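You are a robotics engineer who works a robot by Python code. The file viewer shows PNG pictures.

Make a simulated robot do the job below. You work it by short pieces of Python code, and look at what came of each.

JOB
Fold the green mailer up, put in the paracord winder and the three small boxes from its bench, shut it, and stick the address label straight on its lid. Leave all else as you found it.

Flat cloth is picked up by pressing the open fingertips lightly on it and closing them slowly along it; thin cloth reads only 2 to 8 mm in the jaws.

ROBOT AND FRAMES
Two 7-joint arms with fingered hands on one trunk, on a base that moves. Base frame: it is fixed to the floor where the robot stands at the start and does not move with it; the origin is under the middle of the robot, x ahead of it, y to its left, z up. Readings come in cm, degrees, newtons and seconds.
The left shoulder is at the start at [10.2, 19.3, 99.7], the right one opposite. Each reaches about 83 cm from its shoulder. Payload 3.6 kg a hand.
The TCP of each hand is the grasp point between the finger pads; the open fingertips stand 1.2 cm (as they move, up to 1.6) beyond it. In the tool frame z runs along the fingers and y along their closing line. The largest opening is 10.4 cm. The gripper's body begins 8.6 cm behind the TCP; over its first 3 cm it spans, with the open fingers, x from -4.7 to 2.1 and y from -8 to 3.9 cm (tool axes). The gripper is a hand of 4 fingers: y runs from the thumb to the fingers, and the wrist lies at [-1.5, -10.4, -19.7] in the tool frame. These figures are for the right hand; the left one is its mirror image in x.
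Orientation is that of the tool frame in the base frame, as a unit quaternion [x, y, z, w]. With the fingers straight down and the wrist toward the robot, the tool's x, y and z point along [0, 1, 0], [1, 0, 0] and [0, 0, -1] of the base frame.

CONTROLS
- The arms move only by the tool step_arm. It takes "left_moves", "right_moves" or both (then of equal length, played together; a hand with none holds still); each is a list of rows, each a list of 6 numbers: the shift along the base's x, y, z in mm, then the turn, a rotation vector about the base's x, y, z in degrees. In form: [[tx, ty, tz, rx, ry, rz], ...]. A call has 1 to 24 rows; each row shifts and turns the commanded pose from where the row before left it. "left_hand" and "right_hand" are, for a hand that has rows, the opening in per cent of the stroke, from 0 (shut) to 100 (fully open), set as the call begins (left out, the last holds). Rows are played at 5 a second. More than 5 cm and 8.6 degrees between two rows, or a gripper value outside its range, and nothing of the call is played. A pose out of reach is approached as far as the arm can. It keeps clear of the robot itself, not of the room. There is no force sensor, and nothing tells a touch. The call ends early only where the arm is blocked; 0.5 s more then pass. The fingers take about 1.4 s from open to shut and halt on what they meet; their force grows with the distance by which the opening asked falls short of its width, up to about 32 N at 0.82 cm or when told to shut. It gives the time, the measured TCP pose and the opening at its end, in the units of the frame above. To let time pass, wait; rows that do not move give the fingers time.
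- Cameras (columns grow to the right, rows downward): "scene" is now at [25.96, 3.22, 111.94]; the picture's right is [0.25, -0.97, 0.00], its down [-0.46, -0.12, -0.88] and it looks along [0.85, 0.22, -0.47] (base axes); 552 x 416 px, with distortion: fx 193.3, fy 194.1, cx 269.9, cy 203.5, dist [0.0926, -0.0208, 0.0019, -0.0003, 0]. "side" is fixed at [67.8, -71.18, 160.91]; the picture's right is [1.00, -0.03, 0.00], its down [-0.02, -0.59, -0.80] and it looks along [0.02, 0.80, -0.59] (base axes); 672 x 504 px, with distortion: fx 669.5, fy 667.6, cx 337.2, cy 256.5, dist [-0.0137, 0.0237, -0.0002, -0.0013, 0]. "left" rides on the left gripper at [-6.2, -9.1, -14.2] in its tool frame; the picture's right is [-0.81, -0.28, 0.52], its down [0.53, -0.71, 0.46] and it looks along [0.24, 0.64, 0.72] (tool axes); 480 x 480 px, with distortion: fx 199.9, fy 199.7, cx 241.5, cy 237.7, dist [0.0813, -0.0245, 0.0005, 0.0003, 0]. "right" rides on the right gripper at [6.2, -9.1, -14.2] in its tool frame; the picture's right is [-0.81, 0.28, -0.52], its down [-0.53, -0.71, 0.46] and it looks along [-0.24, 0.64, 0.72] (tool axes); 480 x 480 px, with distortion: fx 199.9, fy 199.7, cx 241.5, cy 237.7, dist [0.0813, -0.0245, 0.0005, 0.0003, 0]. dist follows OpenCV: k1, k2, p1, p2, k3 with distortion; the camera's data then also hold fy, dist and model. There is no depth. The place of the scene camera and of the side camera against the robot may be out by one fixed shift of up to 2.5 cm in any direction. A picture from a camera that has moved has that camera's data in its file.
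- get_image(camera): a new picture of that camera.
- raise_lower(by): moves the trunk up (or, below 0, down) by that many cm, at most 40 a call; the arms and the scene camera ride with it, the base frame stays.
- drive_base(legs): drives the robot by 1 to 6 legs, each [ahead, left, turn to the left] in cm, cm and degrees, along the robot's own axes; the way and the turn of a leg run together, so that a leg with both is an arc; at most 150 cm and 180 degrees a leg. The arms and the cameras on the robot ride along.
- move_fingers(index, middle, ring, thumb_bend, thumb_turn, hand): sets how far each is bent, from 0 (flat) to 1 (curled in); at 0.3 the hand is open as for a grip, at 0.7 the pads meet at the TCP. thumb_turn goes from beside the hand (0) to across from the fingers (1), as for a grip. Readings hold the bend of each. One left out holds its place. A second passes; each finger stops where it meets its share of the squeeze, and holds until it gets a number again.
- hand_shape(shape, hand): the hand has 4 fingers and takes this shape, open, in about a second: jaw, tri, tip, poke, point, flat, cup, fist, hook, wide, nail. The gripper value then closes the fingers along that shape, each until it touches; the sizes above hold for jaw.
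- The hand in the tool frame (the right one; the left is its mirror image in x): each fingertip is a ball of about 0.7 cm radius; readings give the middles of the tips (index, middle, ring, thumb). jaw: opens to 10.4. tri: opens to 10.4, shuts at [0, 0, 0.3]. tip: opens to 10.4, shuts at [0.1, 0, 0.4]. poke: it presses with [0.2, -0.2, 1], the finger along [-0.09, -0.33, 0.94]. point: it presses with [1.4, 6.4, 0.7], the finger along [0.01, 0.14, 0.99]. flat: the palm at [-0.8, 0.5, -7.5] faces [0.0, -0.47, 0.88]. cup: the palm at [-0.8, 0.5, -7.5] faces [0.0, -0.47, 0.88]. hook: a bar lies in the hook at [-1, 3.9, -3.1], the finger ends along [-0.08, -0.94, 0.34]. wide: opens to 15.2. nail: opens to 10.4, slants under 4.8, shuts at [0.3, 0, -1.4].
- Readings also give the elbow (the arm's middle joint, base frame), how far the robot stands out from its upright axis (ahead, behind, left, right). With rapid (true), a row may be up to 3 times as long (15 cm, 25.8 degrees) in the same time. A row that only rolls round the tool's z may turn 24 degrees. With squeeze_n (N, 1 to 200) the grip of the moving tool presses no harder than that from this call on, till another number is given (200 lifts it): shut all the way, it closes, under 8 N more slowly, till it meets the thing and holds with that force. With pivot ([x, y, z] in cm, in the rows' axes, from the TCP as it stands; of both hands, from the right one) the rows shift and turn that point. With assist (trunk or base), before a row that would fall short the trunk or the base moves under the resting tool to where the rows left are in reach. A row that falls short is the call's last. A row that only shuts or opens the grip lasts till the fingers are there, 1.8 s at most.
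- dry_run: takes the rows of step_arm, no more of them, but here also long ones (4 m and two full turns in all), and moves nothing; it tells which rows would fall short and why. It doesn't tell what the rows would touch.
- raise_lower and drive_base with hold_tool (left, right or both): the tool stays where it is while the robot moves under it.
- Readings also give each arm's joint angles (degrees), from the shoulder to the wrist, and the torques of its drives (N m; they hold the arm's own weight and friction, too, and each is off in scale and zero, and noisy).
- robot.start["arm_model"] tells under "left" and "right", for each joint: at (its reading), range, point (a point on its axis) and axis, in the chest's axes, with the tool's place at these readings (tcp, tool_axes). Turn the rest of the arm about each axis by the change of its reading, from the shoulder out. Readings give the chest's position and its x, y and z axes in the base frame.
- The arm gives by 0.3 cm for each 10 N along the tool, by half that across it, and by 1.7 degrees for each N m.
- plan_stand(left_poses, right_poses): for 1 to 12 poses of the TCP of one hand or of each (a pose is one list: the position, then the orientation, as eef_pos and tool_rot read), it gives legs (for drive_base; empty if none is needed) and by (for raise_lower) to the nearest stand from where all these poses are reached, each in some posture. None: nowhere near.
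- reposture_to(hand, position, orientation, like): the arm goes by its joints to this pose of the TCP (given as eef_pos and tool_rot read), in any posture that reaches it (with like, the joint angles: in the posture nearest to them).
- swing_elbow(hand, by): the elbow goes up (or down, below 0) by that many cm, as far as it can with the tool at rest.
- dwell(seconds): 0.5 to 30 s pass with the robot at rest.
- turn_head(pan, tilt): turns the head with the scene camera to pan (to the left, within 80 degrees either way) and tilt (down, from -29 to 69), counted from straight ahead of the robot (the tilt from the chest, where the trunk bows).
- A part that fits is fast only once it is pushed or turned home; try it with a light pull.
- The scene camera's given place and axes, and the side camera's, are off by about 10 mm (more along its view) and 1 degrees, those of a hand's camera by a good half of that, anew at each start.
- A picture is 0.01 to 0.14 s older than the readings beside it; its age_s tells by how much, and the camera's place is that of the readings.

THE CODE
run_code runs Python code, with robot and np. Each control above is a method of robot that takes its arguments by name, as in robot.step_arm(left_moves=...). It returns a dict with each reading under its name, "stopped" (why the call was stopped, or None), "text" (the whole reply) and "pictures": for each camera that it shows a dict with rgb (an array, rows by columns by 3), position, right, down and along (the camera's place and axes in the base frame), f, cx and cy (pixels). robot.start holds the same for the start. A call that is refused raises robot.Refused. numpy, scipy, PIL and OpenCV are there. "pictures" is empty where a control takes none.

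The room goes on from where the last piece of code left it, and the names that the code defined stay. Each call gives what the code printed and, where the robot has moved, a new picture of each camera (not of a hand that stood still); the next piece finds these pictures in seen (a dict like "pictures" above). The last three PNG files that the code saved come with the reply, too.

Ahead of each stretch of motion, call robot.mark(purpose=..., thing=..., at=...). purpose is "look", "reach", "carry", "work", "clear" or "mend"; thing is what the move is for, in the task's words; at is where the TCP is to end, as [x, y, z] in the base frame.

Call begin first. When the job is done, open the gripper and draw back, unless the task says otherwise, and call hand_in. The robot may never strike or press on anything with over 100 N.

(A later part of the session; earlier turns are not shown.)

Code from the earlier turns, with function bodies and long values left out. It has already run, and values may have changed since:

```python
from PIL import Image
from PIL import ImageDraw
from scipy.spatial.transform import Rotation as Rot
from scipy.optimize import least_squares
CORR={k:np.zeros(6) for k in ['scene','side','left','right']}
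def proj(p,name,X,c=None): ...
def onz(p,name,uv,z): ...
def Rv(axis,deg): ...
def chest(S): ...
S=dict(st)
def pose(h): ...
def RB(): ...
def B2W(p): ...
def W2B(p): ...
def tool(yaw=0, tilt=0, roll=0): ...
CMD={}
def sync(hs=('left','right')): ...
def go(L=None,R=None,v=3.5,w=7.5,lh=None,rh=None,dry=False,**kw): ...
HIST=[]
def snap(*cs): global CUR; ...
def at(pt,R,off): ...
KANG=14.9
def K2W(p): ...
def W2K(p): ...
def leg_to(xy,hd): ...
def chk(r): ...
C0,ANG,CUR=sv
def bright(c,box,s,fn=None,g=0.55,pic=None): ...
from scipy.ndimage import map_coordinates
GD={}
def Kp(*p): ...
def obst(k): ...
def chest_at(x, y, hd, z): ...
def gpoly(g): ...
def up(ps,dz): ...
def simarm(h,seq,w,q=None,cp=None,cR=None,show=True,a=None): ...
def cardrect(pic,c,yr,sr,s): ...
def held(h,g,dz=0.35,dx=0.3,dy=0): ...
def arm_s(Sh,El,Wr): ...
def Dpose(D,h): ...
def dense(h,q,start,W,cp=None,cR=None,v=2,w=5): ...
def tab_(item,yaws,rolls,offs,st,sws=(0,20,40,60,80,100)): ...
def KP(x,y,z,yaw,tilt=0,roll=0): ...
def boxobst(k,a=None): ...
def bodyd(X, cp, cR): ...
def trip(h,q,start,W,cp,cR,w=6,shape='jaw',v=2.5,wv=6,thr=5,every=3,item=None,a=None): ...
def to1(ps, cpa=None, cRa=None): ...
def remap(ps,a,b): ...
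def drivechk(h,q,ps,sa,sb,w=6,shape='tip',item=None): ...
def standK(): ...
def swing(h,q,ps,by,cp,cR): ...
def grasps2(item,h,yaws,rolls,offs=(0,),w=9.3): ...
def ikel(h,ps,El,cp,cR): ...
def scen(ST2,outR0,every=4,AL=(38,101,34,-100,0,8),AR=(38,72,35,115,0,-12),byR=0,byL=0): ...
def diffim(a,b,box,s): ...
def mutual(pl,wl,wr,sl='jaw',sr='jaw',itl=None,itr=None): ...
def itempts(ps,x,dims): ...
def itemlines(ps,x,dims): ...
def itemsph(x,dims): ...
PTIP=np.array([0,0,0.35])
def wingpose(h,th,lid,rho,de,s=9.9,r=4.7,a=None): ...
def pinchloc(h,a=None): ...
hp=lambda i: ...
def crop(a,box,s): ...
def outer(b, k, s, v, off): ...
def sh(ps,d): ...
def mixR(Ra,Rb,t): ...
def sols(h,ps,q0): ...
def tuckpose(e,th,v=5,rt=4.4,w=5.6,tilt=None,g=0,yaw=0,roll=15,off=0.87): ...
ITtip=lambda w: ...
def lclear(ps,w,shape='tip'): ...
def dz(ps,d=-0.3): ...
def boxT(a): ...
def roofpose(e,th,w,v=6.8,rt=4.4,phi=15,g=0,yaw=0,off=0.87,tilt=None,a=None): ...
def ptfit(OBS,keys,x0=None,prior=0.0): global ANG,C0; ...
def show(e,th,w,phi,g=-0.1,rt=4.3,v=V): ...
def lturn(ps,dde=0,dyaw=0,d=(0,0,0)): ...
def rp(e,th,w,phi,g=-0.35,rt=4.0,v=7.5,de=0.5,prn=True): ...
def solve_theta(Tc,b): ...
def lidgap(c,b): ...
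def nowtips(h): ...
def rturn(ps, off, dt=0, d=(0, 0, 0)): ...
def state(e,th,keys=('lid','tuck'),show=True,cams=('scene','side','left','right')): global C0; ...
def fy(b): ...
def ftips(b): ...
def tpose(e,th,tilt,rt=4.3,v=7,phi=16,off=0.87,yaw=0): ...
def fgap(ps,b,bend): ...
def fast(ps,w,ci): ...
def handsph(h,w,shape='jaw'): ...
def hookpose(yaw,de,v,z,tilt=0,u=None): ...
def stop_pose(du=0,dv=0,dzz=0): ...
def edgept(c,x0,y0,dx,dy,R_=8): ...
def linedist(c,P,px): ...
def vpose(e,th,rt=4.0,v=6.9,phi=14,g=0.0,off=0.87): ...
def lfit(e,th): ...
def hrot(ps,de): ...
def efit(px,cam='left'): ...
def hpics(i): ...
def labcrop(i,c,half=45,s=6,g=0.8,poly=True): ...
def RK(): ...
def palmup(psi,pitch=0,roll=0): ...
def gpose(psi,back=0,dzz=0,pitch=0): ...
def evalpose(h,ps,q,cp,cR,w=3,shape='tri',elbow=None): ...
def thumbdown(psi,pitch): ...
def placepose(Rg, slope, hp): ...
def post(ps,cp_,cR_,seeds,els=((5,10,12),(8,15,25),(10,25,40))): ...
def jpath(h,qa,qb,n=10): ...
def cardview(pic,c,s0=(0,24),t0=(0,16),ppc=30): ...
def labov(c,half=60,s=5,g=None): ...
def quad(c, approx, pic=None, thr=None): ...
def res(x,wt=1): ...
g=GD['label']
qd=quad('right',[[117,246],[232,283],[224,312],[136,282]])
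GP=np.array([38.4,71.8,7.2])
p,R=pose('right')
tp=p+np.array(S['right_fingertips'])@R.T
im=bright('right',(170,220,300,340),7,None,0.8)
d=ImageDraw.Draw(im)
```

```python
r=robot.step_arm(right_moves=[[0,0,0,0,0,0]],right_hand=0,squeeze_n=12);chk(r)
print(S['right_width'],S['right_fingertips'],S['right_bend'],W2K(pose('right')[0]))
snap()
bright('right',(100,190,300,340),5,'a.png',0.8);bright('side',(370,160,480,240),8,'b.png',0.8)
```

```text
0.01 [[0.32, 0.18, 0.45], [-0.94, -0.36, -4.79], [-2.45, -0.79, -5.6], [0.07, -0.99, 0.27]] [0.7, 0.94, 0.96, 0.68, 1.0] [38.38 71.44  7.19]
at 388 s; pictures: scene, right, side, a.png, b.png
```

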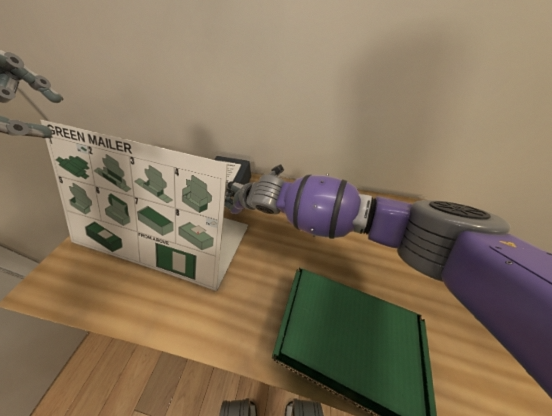

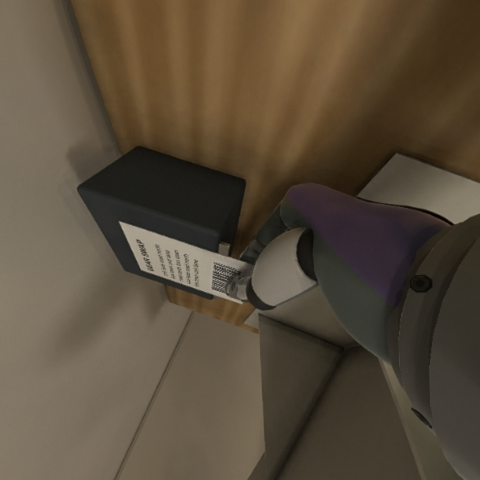

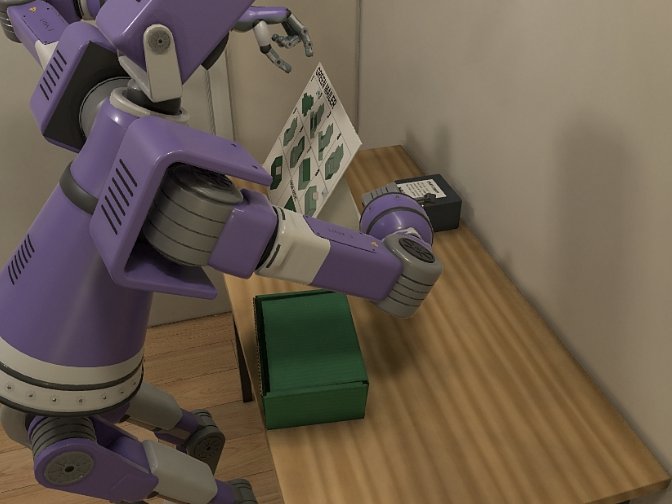

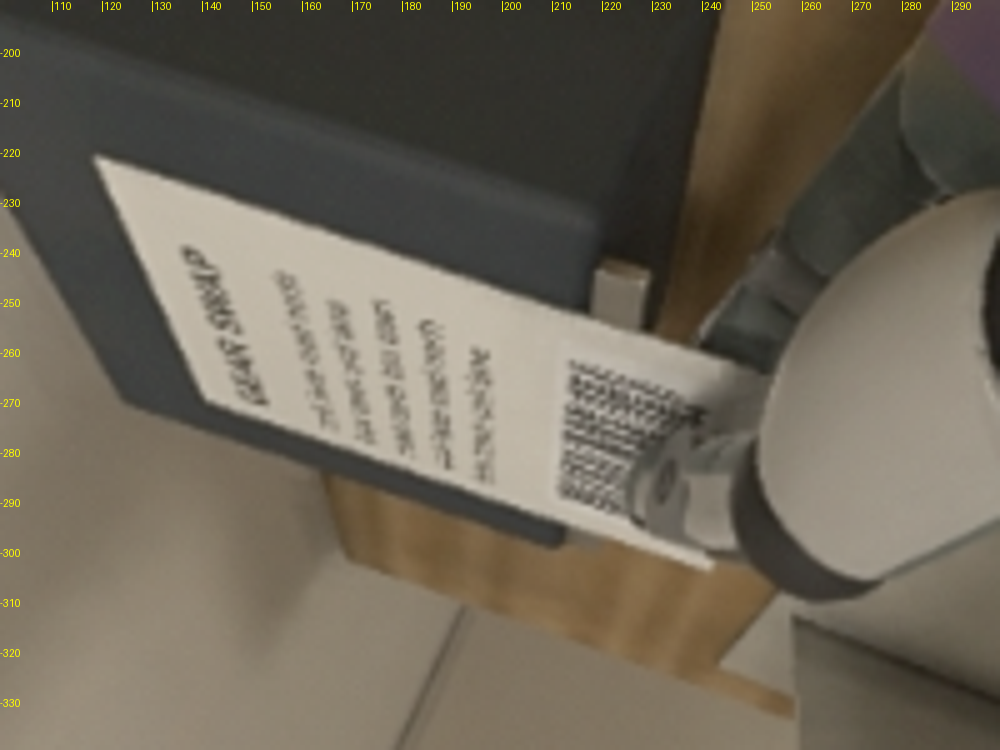

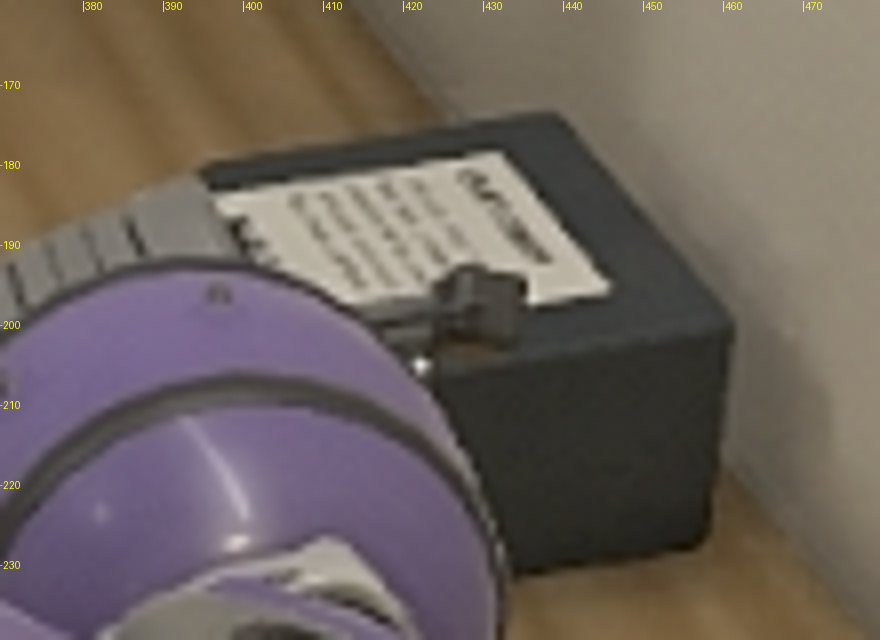

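```python
def gk(d,psi=66,pitch=0):
    p,R=gpose(psi,pitch=pitch);return (p+RK()@np.array(d,float),R)
robot.mark(purpose='carry',thing='address label',at=[float(x) for x in B2W([-4,-3.3,12]).round(1)])
go(R=[gk([-0.7,-0.3,2.2])],v=0.6,w=3)
snap()
print(S['right_width'],S['right_fingertips'],W2K(pose('right')[0]))
bright('right',(70,130,300,340),4,'a.png',0.8);bright('side',(370,150,480,240),8,'b.png',0.8)
```

```text
0.01 [[0.22, 0.34, 0.31], [-0.97, -0.33, -5.83], [-2.45, -0.52, -6.5], [0.07, -0.71, 0.09]] [37.64 70.95  9.41]
at 390 s; pictures: scene, right, side, a.png, b.png
```

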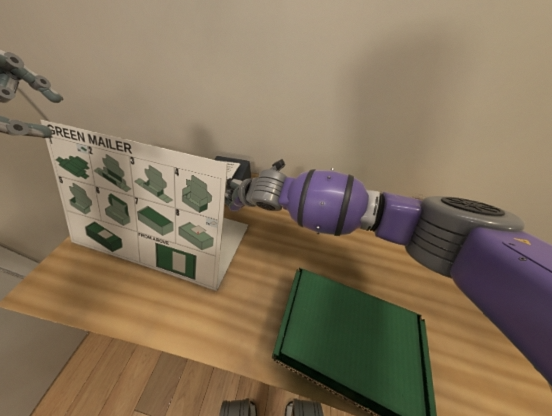

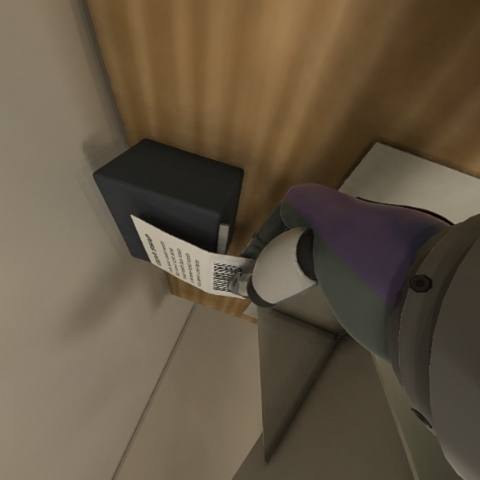

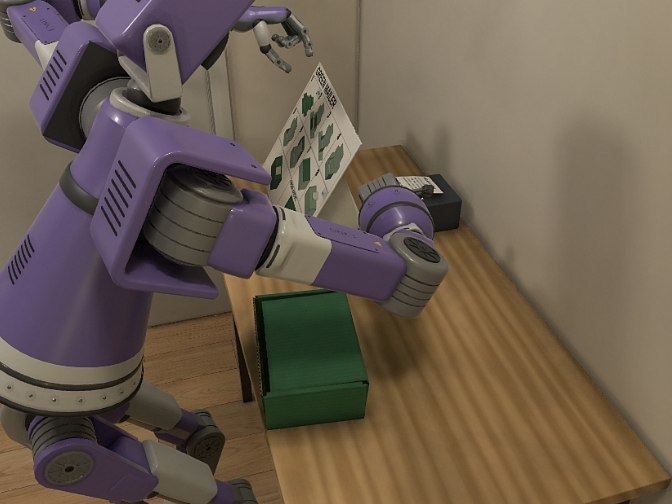

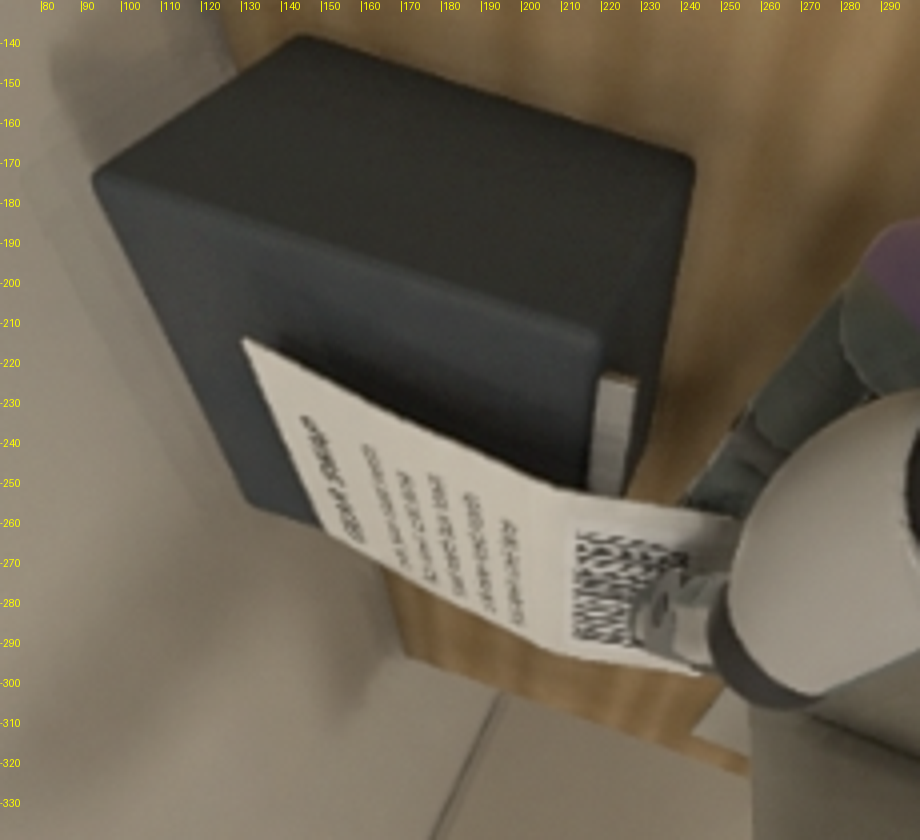

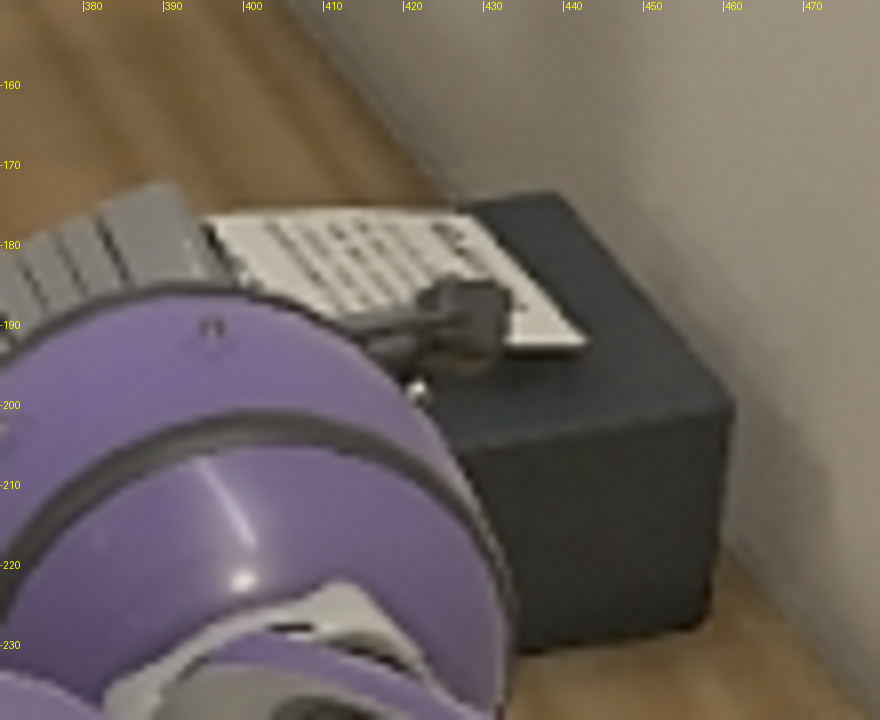

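```python
LL,LW=11.7,7.8
def labpts(x,L=None,W=None):
    # x: near-right corner in tool frame (3), rotvec deg against the level grasp (3), two bends (down positive)
    L=L or LL;W=W or LW
    R0=palmup(66).T@RK();R=R0@Rot.from_rotvec(np.radians(x[3:6])).as_matrix();p=np.array(x[:3],float);o=[(p,p+R[:,1]*W)]
    for b in (0,x[6],x[7]):
        R=R@Rv([0,1,0],b);p=p+R[:,0]*L/3;o.append((p,p+R[:,1]*W))
    return np.array(o)  # [station 0..3][right,left]
def labW(x,ps=None,**k):
    p,R=ps or pose('right');return p+labpts(x,**k)@R.T
def labfit(x0,OBS,pr=0.05):
    def res(x):
        P=labW(x);Q=labpts(x);n=np.cross(Q[1,0]-Q[0,0],Q[0,1]-Q[0,0]);n/=np.linalg.norm(n);tp=np.array(S['right_fingertips']);m=(tp[0]+tp[3])/2
        return np.r_[np.concatenate([proj(CUR[c],c,P[i,j])[0]-px for c,i,j,px in OBS]),(m-Q[0,0])@n*5,pr*(x-x0)]
    s=least_squares(res,x0,loss='soft_l1');print(s.x.round(2),res(s.x)[:-8].round(1));return s.x
x0=np.r_[palmup(66).T@(K2W([37.4,69.4,7.45])-gpose(66)[0]),0,-10,0,20,8]
LX=labfit(x0,[('right',3,0,(130.3,214)),('right',3,1,(151.5,262)),('right',1,0,(209,251.5)),('right',1,1,(208,292)),('right',0,1,(245.5,298.3)),('side',3,0,(443,192.3)),('side',3,1,(428.3,176))])
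print(W2K(labW(LX).reshape(-1,3)).round(1))
def labshow(c,x,s=6,m=25,g=0.8):
    P=labW(x);uv=proj(CUR[c],c,P.reshape(-1,3));box=tuple(int(v) for v in np.r_[uv.min(0)-m,uv.max(0)+m]);s=min(s,1000/max(box[2]-box[0],box[3]-box[1]))
    im=bright(c,box,s,None,g);d=ImageDraw.Draw(im)
    for a,b in (uv+0.5-box[:2])*s: d.ellipse([a-3,b-3,a+3,b+3],outline=(255,0,255))
    return im
labshow('right',LX).save('a.png');labshow('side',LX,9).save('b.png')
```

```text
[ 0.13  0.02 -3.14 -2.69 -9.35  1.12 -3.11 43.89] [-0.2 -1.2  0.4 -0.1  0.1  0.3  0.6  0.1 -0.6  0.1  0.1 -1.6 -0.2 -1.3  0.6]
[[36.5 68.   9.4]
 [36.4 75.8  9. ]
 [40.3 68.1 10. ]
 [40.2 75.9  9.7]
 [44.1 68.2 10.9]
 [44.  76.  10.5]
 [47.5 68.2  8.8]
 [47.3 76.   8.5]]
at 390 s; pictures: a.png, b.png
```

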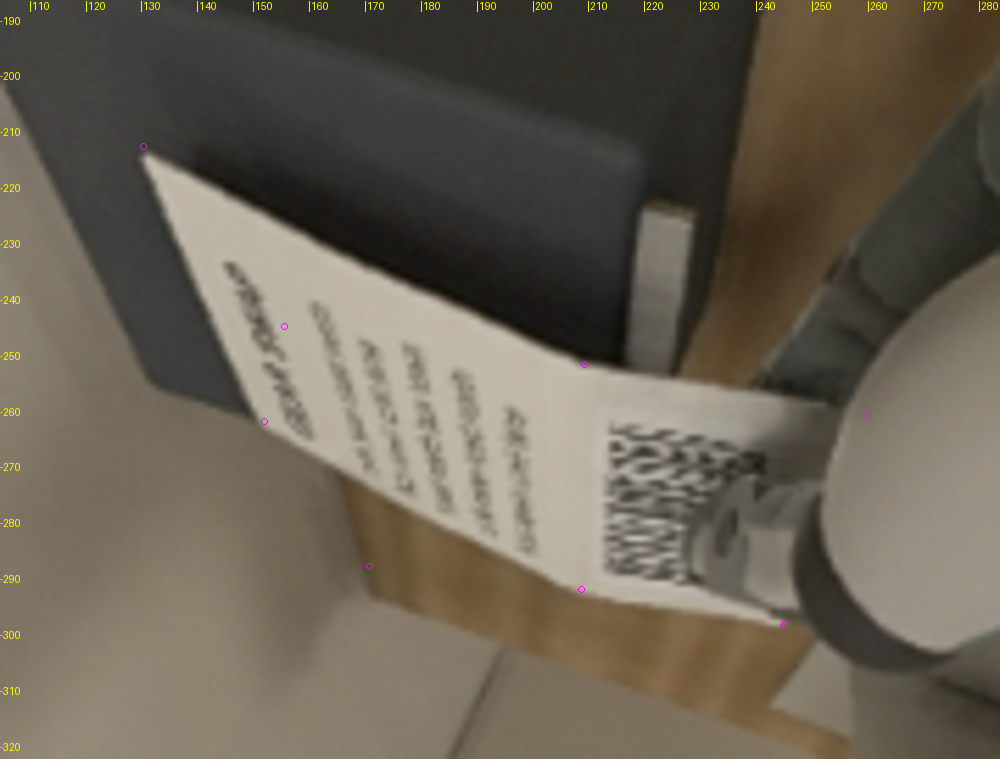

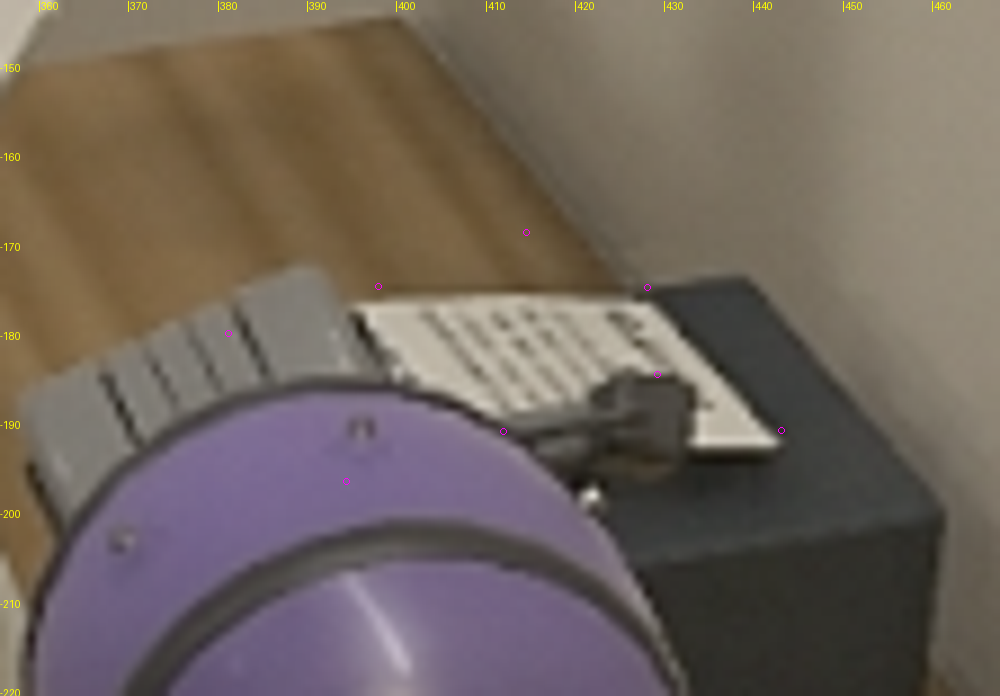

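```python
def labedges(c,x,ps=None,pic=None,skip=(),rng=3.0,**k):
    pic=pic or CUR[c];g=pic['rgb'].astype(float).mean(2);P=labW(x,ps,**k);cen=proj(pic,c,P.reshape(-1,3)).mean(0);E=[]
    eds=[((i,j),(i+1,j)) for j in (0,1) for i in range(3)]+[((3,0),(3,1)),((0,0),(0,1))]
    for e in eds:
        if e in skip: continue
        a,b=proj(pic,c,np.array([P[e[0]],P[e[1]]]));d=(b-a)/np.linalg.norm(b-a);n=np.array([-d[1],d[0]]);n=n if n@((a+b)/2-cen)>0 else -n
        for s in np.linspace(0.12,0.88,7):
            m=proj(pic,c,P[e[0]]*(1-s)+P[e[1]]*s)[0];ts=np.arange(-rng,rng+.01,0.1);X=m+ts[:,None]*n;v=map_coordinates(g,[X[:,1],X[:,0]],order=1);hi,lo=v[:6].mean(),v[-6:].mean()
            if hi-lo>30 and hi>110: j=np.argmax(v<(hi+lo)/2);E.append((c,e,X[j]))
    return E
def labfit2(x0,E,pr=None,size=False):
    global LL,LW
    y0=np.r_[x0,LL,LW];pr=np.r_[np.full(3,0.2),np.full(5,0.03),[0.5 if size else 100]*2] if pr is None else pr
    def res(y):
        x=y[:8];P=labW(x,L=y[8],W=y[9]);Q=labpts(x,y[8],y[9]);n=np.cross(Q[1,0]-Q[0,0],Q[0,1]-Q[0,0]);n/=np.linalg.norm(n);tp=np.array(S['right_fingertips']);m=(tp[0]+tp[3])/2;r=[]
        for c,e,px in E:
            uv=proj(CUR[c],c,P[e[0]]+np.linspace(0,1,5)[:,None]*(P[e[1]]-P[e[0]]));i=np.argmin(np.linalg.norm((uv[1:]+uv[:-1])/2-px,axis=1));d=uv[i+1]-uv[i];d/=np.linalg.norm(d);r.append((px-uv[i])@[-d[1],d[0]]*(1 if c=='right' else 0.5))
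        return np.r_[r,(m-Q[0,0])@n*10,pr*(y-y0)]
    s=least_squares(res,y0,loss='soft_l1',f_scale=0.4);r=res(s.x)[:len(E)];print(s.x.round(2),len(E),'rms',np.sqrt((r**2).mean()).round(2));LL,LW=s.x[8:];return s.x[:8]
LL=11.4
LX=labfit(x0,[('right',3,0,(130.3,214)),('right',3,1,(151.5,262)),('right',2,0,(169,234)),('right',2,1,(179,277.5)),('right',1,0,(209,251.5)),('right',1,1,(208,292)),('right',0,1,(245.5,298.3)),('side',3,0,(443,192.3)),('side',3,1,(428.3,176))])
for it in range(2):
    LX=labfit2(LX,labedges('right',LX,skip=[((0,0),(0,1))]),size=True)
print(W2K(labW(LX).reshape(-1,3)).round(1))
labshow('right',LX).save('a.png');labshow('side',LX,9).save('b.png')
```

```text
[ 0.08  0.26 -2.67 -2.08 -8.68  1.74 16.23  4.14] [ 0.1 -0.5  0.3 -0.3 -1.1 -0.6  0.2 -0.   0.7  0.7  1.6  0.3 -1.3  0.2  0.5 -1.7 -0.1 -1.6  1.7]
[  0.36  -0.05  -3.24  -1.73 -10.69   1.68  18.31   3.8   11.03   7.64] 44 rms 0.14
[  0.37  -0.06  -3.21  -1.73 -10.38   1.63  18.02   3.73  11.01   7.63] 46 rms 0.14
[[36.7 67.9  9.5]
 [36.5 75.5  9.2]
 [40.3 68.  10.1]
 [40.1 75.6  9.9]
 [43.9 68.   9.6]
 [43.7 75.7  9.4]
 [47.5 68.1  8.9]
 [47.3 75.7  8.7]]
at 390 s; pictures: a.png, b.png
```

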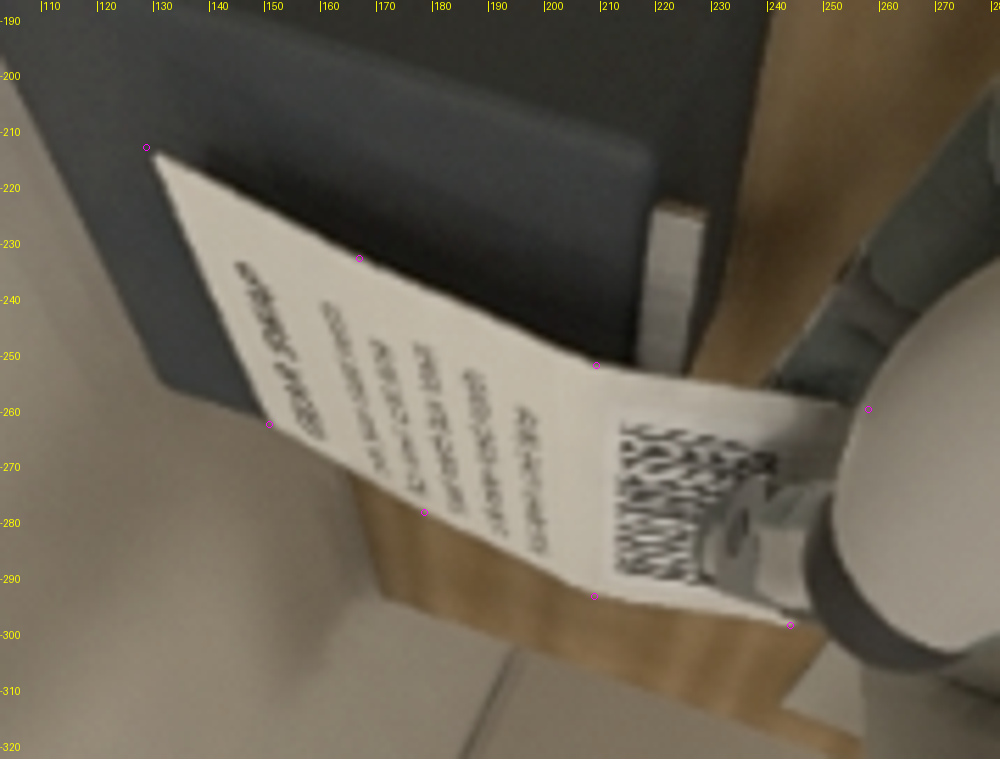

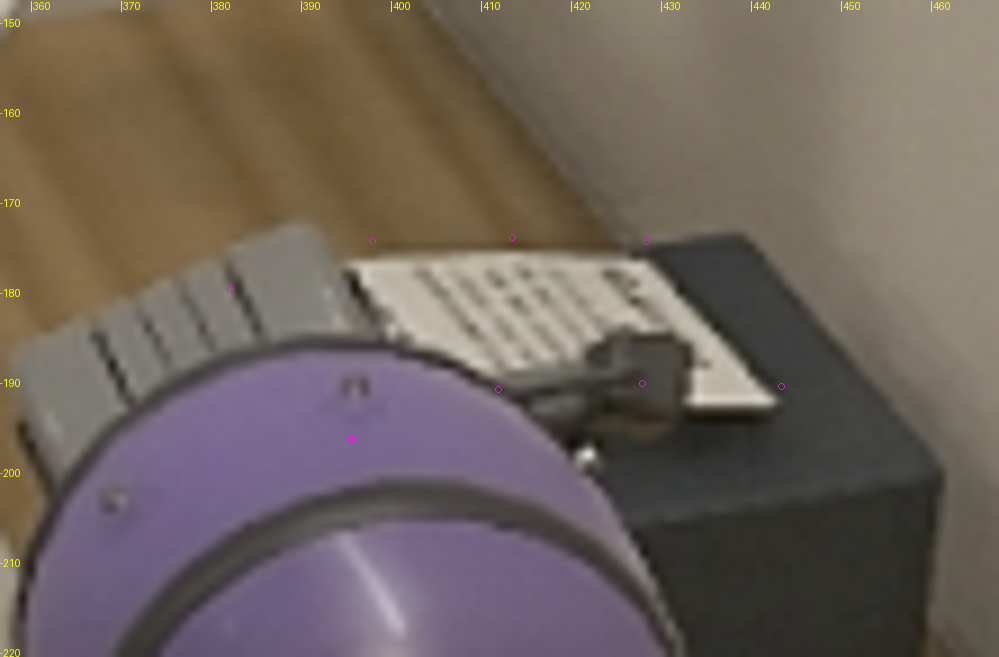

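```python
def lplace(s1,gapz,uf=6.0,vc=-2.0,x=None):
    x=LX if x is None else x
    Rl=palmup(66).T@RK()@Rot.from_rotvec(np.radians(x[3:6])).as_matrix();R=RB()@Rv([0,1,0],s1)@Rl.T
    return (B2W([uf,vc,7.5+gapz])-R@labpts(x)[3].mean(0),R)
def labitem(x):
    P=labpts(x);return np.array([P[i,0]*(1-t)+P[i,1]*t for i in range(4) for t in (0,.5,1)])
for s1 in (0,3,6,10):
    ps=lplace(s1,0);n,c,r=handsph('right',0,'tip');d=boxobst(W2K(ps[0]+c@ps[1].T))-r;o=np.argsort(d)[:4]
    n2,c2,r2=handsph('right',2,'tip');d2=boxobst(W2K(ps[0]+c2@ps[1].T))-r2
    print(s1,W2B(ps[0]).round(1),[(n[i],round(d[i],1)) for i in o],'open',round(d2.min(),1),n2[d2.argmin()],W2B(labW(LX,ps).mean(1)).round(1).tolist())
q0=np.array(S['right_joint angles'])
for sd in [(-39,30,5),(-39,36,5),(-36,36,13),(-40,40,13),(-40,34,13),(-36,42,0),(-42,42,-5),(-36,30,13),(-42,28,13)]:
    cp_,cR_=chest_at(*sd,120.33)
    for el in (None,):
        q,e,El,m=evalpose('right',lplace(5,0),q0,cp_,cR_,0,'tip',elbow=el)
        print(sd,q.round(),round(e,2),El,m)
```

```text
0 [-3.5 -2.8  9.8] [('palm', np.float64(-1.4)), ('idx', np.float64(-1.1)), ('idx', np.float64(-1.0)), ('idx', np.float64(-0.9))] open -1.4 palm [[-4.6, -2.0, 10.0], [-0.9, -2.0, 10.0], [2.6, -2.0, 8.9], [6.0, -2.0, 7.5]]
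3 [-3.4 -2.8 10.3] [('palm', np.float64(-0.8)), ('idx', np.float64(-0.6)), ('idx', np.float64(-0.6)), ('idx', np.float64(-0.6))] open -1.0 idx [[-4.4, -2.0, 10.5], [-0.8, -2.0, 10.4], [2.7, -2.0, 9.0], [6.0, -2.0, 7.5]]
6 [-3.2 -2.8 10.8] [('idx', np.float64(-0.2)), ('palm', np.float64(-0.1)), ('idx', np.float64(-0.0)), ('idx', np.float64(-0.0))] open -0.5 idx [[-4.2, -2.0, 11.1], [-0.6, -2.0, 10.7], [2.8, -2.0, 9.2], [6.0, -2.0, 7.5]]
10 [-3.  -2.8 11.5] [('idx', np.float64(0.6)), ('idx', np.float64(0.8)), ('idx', np.float64(0.8)), ('idx', np.float64(0.8))] open 0.3 idx [[-4.0, -2.0, 11.8], [-0.4, -2.0, 11.2], [2.9, -2.0, 9.4], [6.0, -2.0, 7.5]]
(-39, 30, 5) [  81.   54.  -86.  126.   47.  -34. -144.] 0.0 [-12. -11.  28.] {'card': 29.7, 'strut': 37.3, 'box': -0.3, 'table': 7.0, 'wall': 47.5, 'trunk': 18.4}
(-39, 36, 5) [  85.   65.  -91.  127.   59.  -26. -157.] 0.0 [-16.  -9.  32.] {'card': 29.7, 'strut': 37.3, 'box': -0.3, 'table': 7.0, 'wall': 47.5, 'trunk': 20.0}
(-36, 36, 13) [  75.   78.  -88.  137.   39.  -23. -139.] 0.0 [-12.  -9.  34.] {'card': 29.7, 'strut': 37.3, 'box': -0.3, 'table': 7.0, 'wall': 47.5, 'trunk': 18.0}
(-40, 40, 13) [  88.   82.  -98.  128.   72.  -16. -171.] 0.01 [-17.  -6.  36.] {'card': 29.7, 'strut': 37.3, 'box': -0.3, 'table': 7.0, 'wall': 47.5, 'trunk': 22.2}
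(-40, 34, 13) [  80.   72.  -88.  130.   49.  -24. -145.] 0.0 [-13.  -9.  32.] {'card': 29.7, 'strut': 37.3, 'box': -0.3, 'table': 7.0, 'wall': 47.5, 'trunk': 20.0}
(-36, 42, 0) [ 109.   69. -120.  128.   73.  -15. -171.] 0.01 [-17.  -6.  37.] {'card': 29.7, 'strut': 37.3, 'box': -0.3, 'table': 7.0, 'wall': 47.5, 'trunk': 20.6}
(-42, 42, -5) [ 132.   43. -146.  113.   41.    7. -122.] 0.0 [-16.   0.  44.] {'card': 29.7, 'strut': 37.3, 'box': -0.3, 'table': 7.0, 'wall': 47.5, 'trunk': 22.1}
(-36, 30, 13) [  71.   66.  -81.  136.   32.  -35. -131.] 0.0 [ -9. -11.  29.] {'card': 29.7, 'strut': 37.3, 'box': -0.3, 'table': 7.0, 'wall': 47.5, 'trunk': 16.3}
(-42, 28, 13) [  79.   60.  -83.  125.   45.  -32. -140.] 0.0 [-11. -11.  29.] {'card': 29.7, 'strut': 37.3, 'box': -0.3, 'table': 7.0, 'wall': 47.5, 'trunk': 19.7}
at 390 s; pictures: none, as the robot has not moved
```

```python
sa=standK();sb=(-39,30,5,120.33);cA=chest(S);cB=chest_at(*sb)
tg=lplace(10,6);endA=remap(tg,cB,chest_at(*sa));print(W2K(endA[0]).round(1))
IT=labitem(LX)
W1=[gk([-1,-4,6]),(gk([-4,-13,10])[0],mixR(gk([0,0,0])[1],endA[1],0.4)),endA]
q=trip('right',np.array(S['right_joint angles']),CMD['right'],W1,*cA,w=0,shape='tip',item=IT,every=2,thr=6)
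drivechk('right',q,endA,sa,sb,0,'tip',IT)
drivechk('left',np.array(S['left_joint angles']),CMD['left'],sa,sb,3.6,'tip')
print(leg_to(Kp(sb[0],sb[1],0),sb[2]+KANG))
q2=trip('right',q,tg,[lplace(10,0)],*cB,w=0,shape='tip',every=2,thr=6)
LPB=remap(CMD['left'],chest_at(*sa),cB);print(W2B(LPB[0]).round(1))
for yaw,tilt in ((-60,0),(-60,15),(-75,10),(-40,10)):
    Rl_=tool(yaw,tilt,0);pp=at([4.7,-2,8.3],Rl_,[0,0.7,0.4])
    print(yaw,tilt);ql=trip('left',np.array(S['left_joint angles']),LPB,[dz(pp,8),pp],*cB,w=0,shape='tip',every=4,thr=6)
    print(mutual({'left':[pp],'right':[lplace(10,0)]},0,2,'tip','tip'))
```

```text
[27.6 51.5 17.5]
0 [37. 70. 11.] [  87   19  -85   88   39  -36 -150]  el [22. 25. 25.] label/idx:1.1 disp/item:2.3 strut/ring:3.0 card/flange:3.8 wall/item:6.0
2 [37. 67. 13.] [  89   24  -84   96   41  -38 -150]  el [22. 22. 26.] label/idx:4.5 strut/ring:4.5 card/flange:4.7 disp/item:4.9
4 [36. 64. 15.] [  90   31  -83  104   46  -40 -149]  el [22. 18. 27.] label/item:5.8 disp/item:5.9
6 [35. 60. 16.] [  91   38  -82  112   51  -41 -149]  el [21. 14. 29.] 
8 [33. 57. 17.] [  91   46  -82  119   57  -42 -148]  el [20. 11. 30.] 
10 [29. 53. 17.] [  91   53  -81  127   62  -41 -146]  el [18.  7. 31.] card/item:5.2
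11 [28. 52. 18.] [  90   57  -81  131   65  -41 -146]  el [17.  6. 32.] card/item:5.3
worst {'card': (3.8, 'flange', 0), 'strut': (3.0, 'ring', 0), 'foot': (6.1, 'ring', 0), 'disp': (2.3, 'item', 0), 'label': (1.1, 'idx', 0), 'wall': (6.0, 'item', 0), 'table': (6.5, 'palm', 0)}
drive right {'card': (5.3, 'item', np.float64(0.0)), 'box': (5.3, 'item', np.float64(0.9))}
drive left {}
[-24.3, -8.9, -8.0]
0 [ 6. 33. 16.] [  88   56  -82  129   63  -39 -147]  el [-11. -11.  31.] box/idx:4.6
2 [ 6. 33. 12.] [  83   54  -85  125   58  -35 -148]  el [-12. -11.  29.] box/idx:0.6
worst {'box': (0.6, 'idx', 2)}
[-10.3  27.2  35.8]
-60 0
0 [ 3. 61. 35.] [ 77 105 -43 131  94 -25  32]  el [-41.  80.  45.] 
4 [ 6. 53. 29.] [ 78  80 -41 128  85 -44  23]  el [-30.  81.  37.] 
8 [ 9. 45. 24.] [ 86  58 -50 119  80 -58   9]  el [-20.  76.  32.] 
12 [12. 37. 19.] [ 92  38 -60 103  80 -66  -7]  el [-12.  69.  30.] 
16 [13. 33. 13.] [ 90  27 -66  91  78 -65 -18]  el [-9. 64. 28.] box/idxtip:4.2
18 [13. 33.  9.] [ 87  27 -68  89  76 -62 -21]  el [-10.  64.  26.] box/idxtip:0.2
worst {'box': (0.2, 'idxtip', 18)}
(4.2, 0, 'thbase', 'thtip')
-60 15
0 [ 3. 61. 35.] [ 77 106 -44 131  94 -23  32]  el [-41.  80.  45.] 
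4 [ 6. 53. 29.] [ 75  84 -43 129  85 -33  22]  el [-32.  81.  38.] 
8 [ 9. 45. 24.] [ 80  63 -50 121  82 -43   6]  el [-23.  78.  32.] 
12 [12. 37. 19.] [ 85  44 -58 107  84 -51 -13]  el [-15.  72.  28.] 
16 [13. 33. 13.] [ 83  34 -63  95  85 -51 -27]  el [-12.  67.  26.] box/thtip:3.9
18 [13. 33.  9.] [ 79  33 -64  92  84 -47 -31]  el [-13.  67.  24.] box/thtip:-0.1
worst {'box': (-0.1, 'thtip', 18)}
(4.1, 0, 'thbase', 'thtip')
-75 10
0 [ 3. 61. 35.] [ 77 105 -44 130  97 -24  28]  el [-41.  80.  45.] 
4 [ 6. 53. 29.] [ 77  83 -44 125  95 -36   9]  el [-31.  81.  38.] 
8 [ 9. 45. 24.] [ 83  60 -50 115  95 -49 -11]  el [-21.  77.  32.] 
12 [12. 37. 19.] [ 88  39 -58  97  96 -61 -31]  el [-13.  70.  29.] 
16 [13. 33. 13.] [ 88  28 -63  83  96 -64 -46]  el [-10.  64.  27.] box/thtip:4.0
18 [13. 33.  9.] [ 84  27 -64  80  95 -61 -50]  el [-10.  64.  25.] box/thtip:-0.0
worst {'box': (-0.0, 'thtip', 18)}
(5.1, 0, 'thbase', 'thtip')
-40 10
0 [ 3. 61. 35.] [ 76 106 -43 132  90 -24  37]  el [-41.  80.  45.] 
4 [ 6. 53. 29.] [ 76  83 -42 132  72 -41  38]  el [-31.  81.  38.] 
8 [ 9. 45. 24.] [ 81  61 -50 127  64 -53  31]  el [-22.  77.  31.] 
12 [12. 37. 19.] [ 86  43 -60 116  60 -58  20]  el [-14.  71.  29.] 
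16 [13. 33. 13.] [ 84  34 -66 106  56 -55  13]  el [-12.  67.  26.] box/thtip:4.0
18 [13. 33.  9.] [ 80  34 -68 103  54 -50  11]  el [-13.  67.  24.] box/thtip:-0.0
worst {'box': (-0.0, 'thtip', 18)}
(2.8, 0, 'thbase', 'thtip')
at 390 s; pictures: none, as the robot has not moved
```

```python
go(R=W1,v=2.0,w=4)
snap()
print(S['right_width'],S['right_fingertips'],W2K(pose('right')[0]),S['right_joint angles'],standK())
labshow('right',LX).save('a.png');labshow('side',LX,9).save('b.png');labshow('scene',LX,9).save('c.png')
```

```text
0.01 [[0.22, 0.34, 0.31], [-0.97, -0.33, -5.83], [-2.49, -0.36, -6.62], [0.07, -0.71, 0.09]] [27.49 51.41 17.44] [90.7, 57.6, -81.8, 131.1, 64.9, -40.3, -145.9] (np.float64(-16.374540135675105), np.float64(42.57956011276472), 12.999999999999998, 120.32)
at 393 s; pictures: scene, right, side, a.png, b.png, c.png
```

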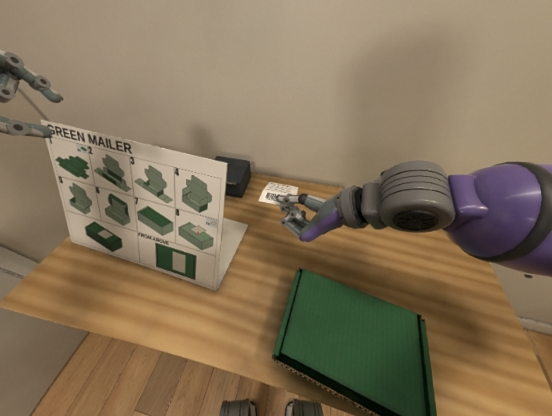

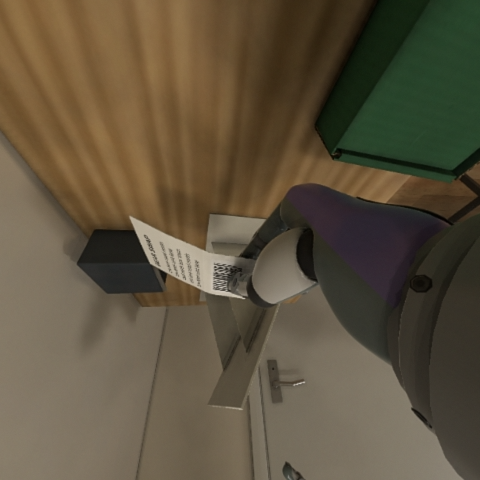

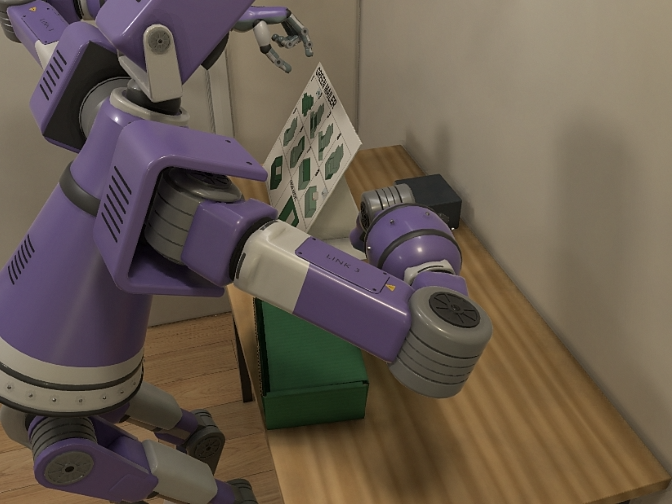

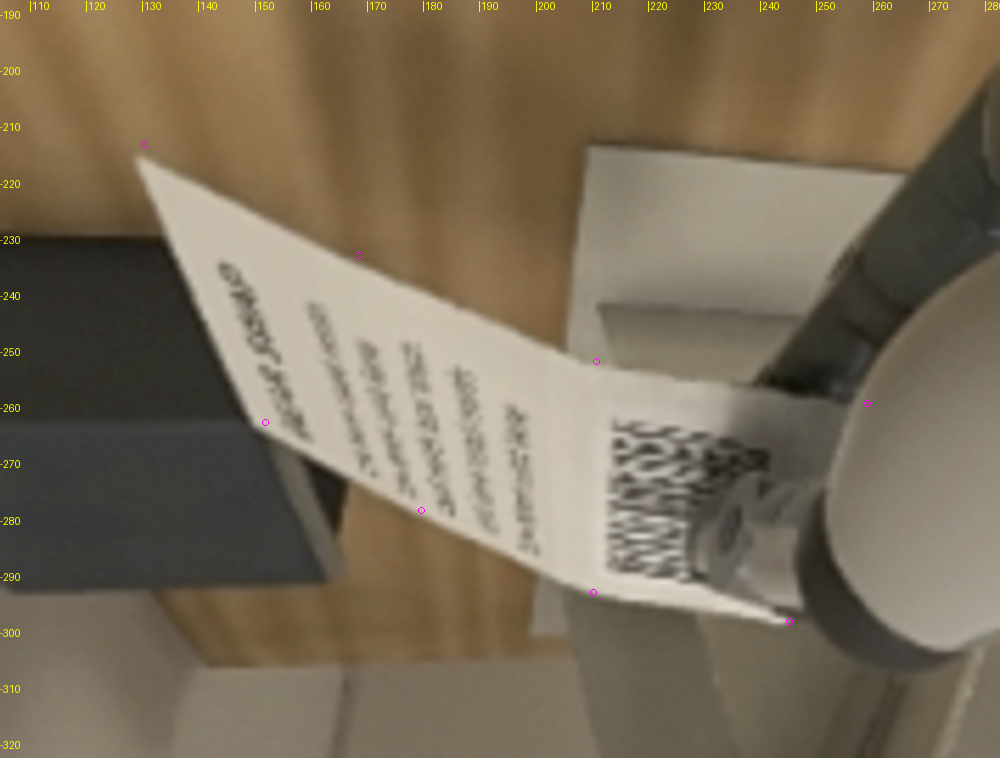

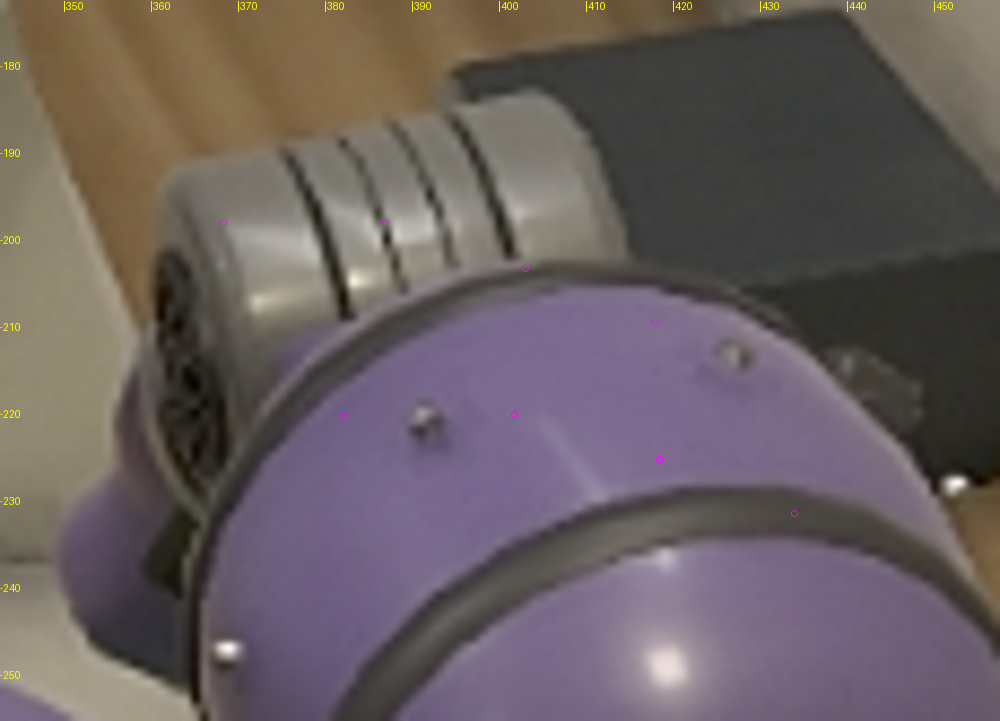

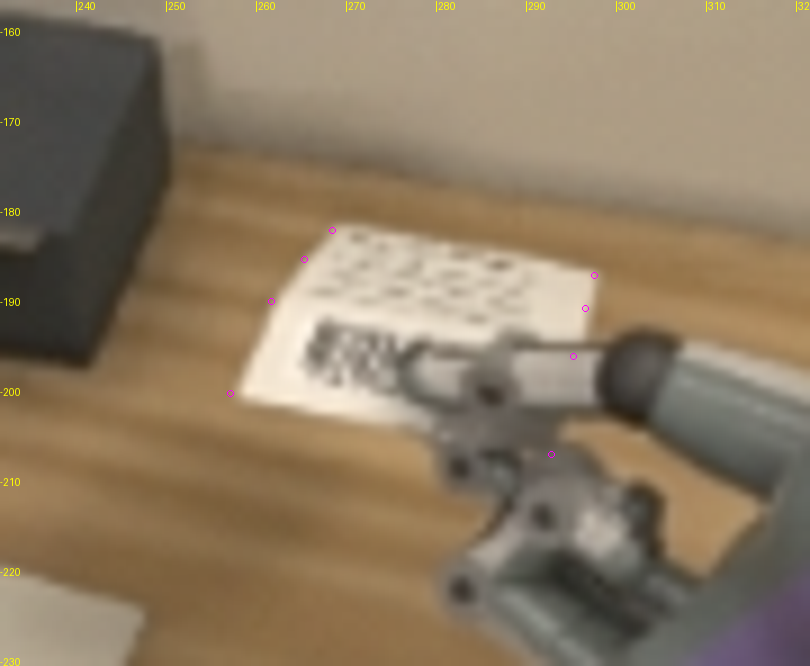

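```python
drivechk('right',np.array(S['right_joint angles']),CMD['right'],standK(),sb,0,'tip',IT)
leg=leg_to(Kp(sb[0],sb[1],0),sb[2]+KANG);print(leg)
r=robot.drive_base(legs=[leg]);chk(r);sync()
snap()
print(standK(),W2B(pose('right')[0]),S['right_width'],S['right_fingertips'],S['right_joint angles'])
for c in ('scene','side','right','left'): Image.fromarray(CUR[c]['rgb']).save(c+'.png')
Image.fromarray(CUR['right']['rgb']).resize((960,960)).save('a.png');Image.fromarray(CUR['scene']['rgb']).resize((1104,832)).save('b.png');Image.fromarray(CUR['left']['rgb']).resize((960,960)).save('c.png')
```

```text
drive right {'card': (5.3, 'item', np.float64(0.0)), 'box': (5.3, 'item', np.float64(0.9))}
[-24.3, -8.9, -8.0]
(np.float64(-38.682018705643195), np.float64(30.261358139651335), 4.9, 120.33) [-2.89 -2.95 17.52] 0.01 [[0.22, 0.34, 0.31], [-0.97, -0.33, -5.83], [-2.49, -0.36, -6.62], [0.07, -0.71, 0.09]] [90.7, 57.6, -81.8, 131.1, 65.0, -40.3, -146.0]
at 395 s; pictures: scene, right, left, side, a.png, b.png, c.png
```

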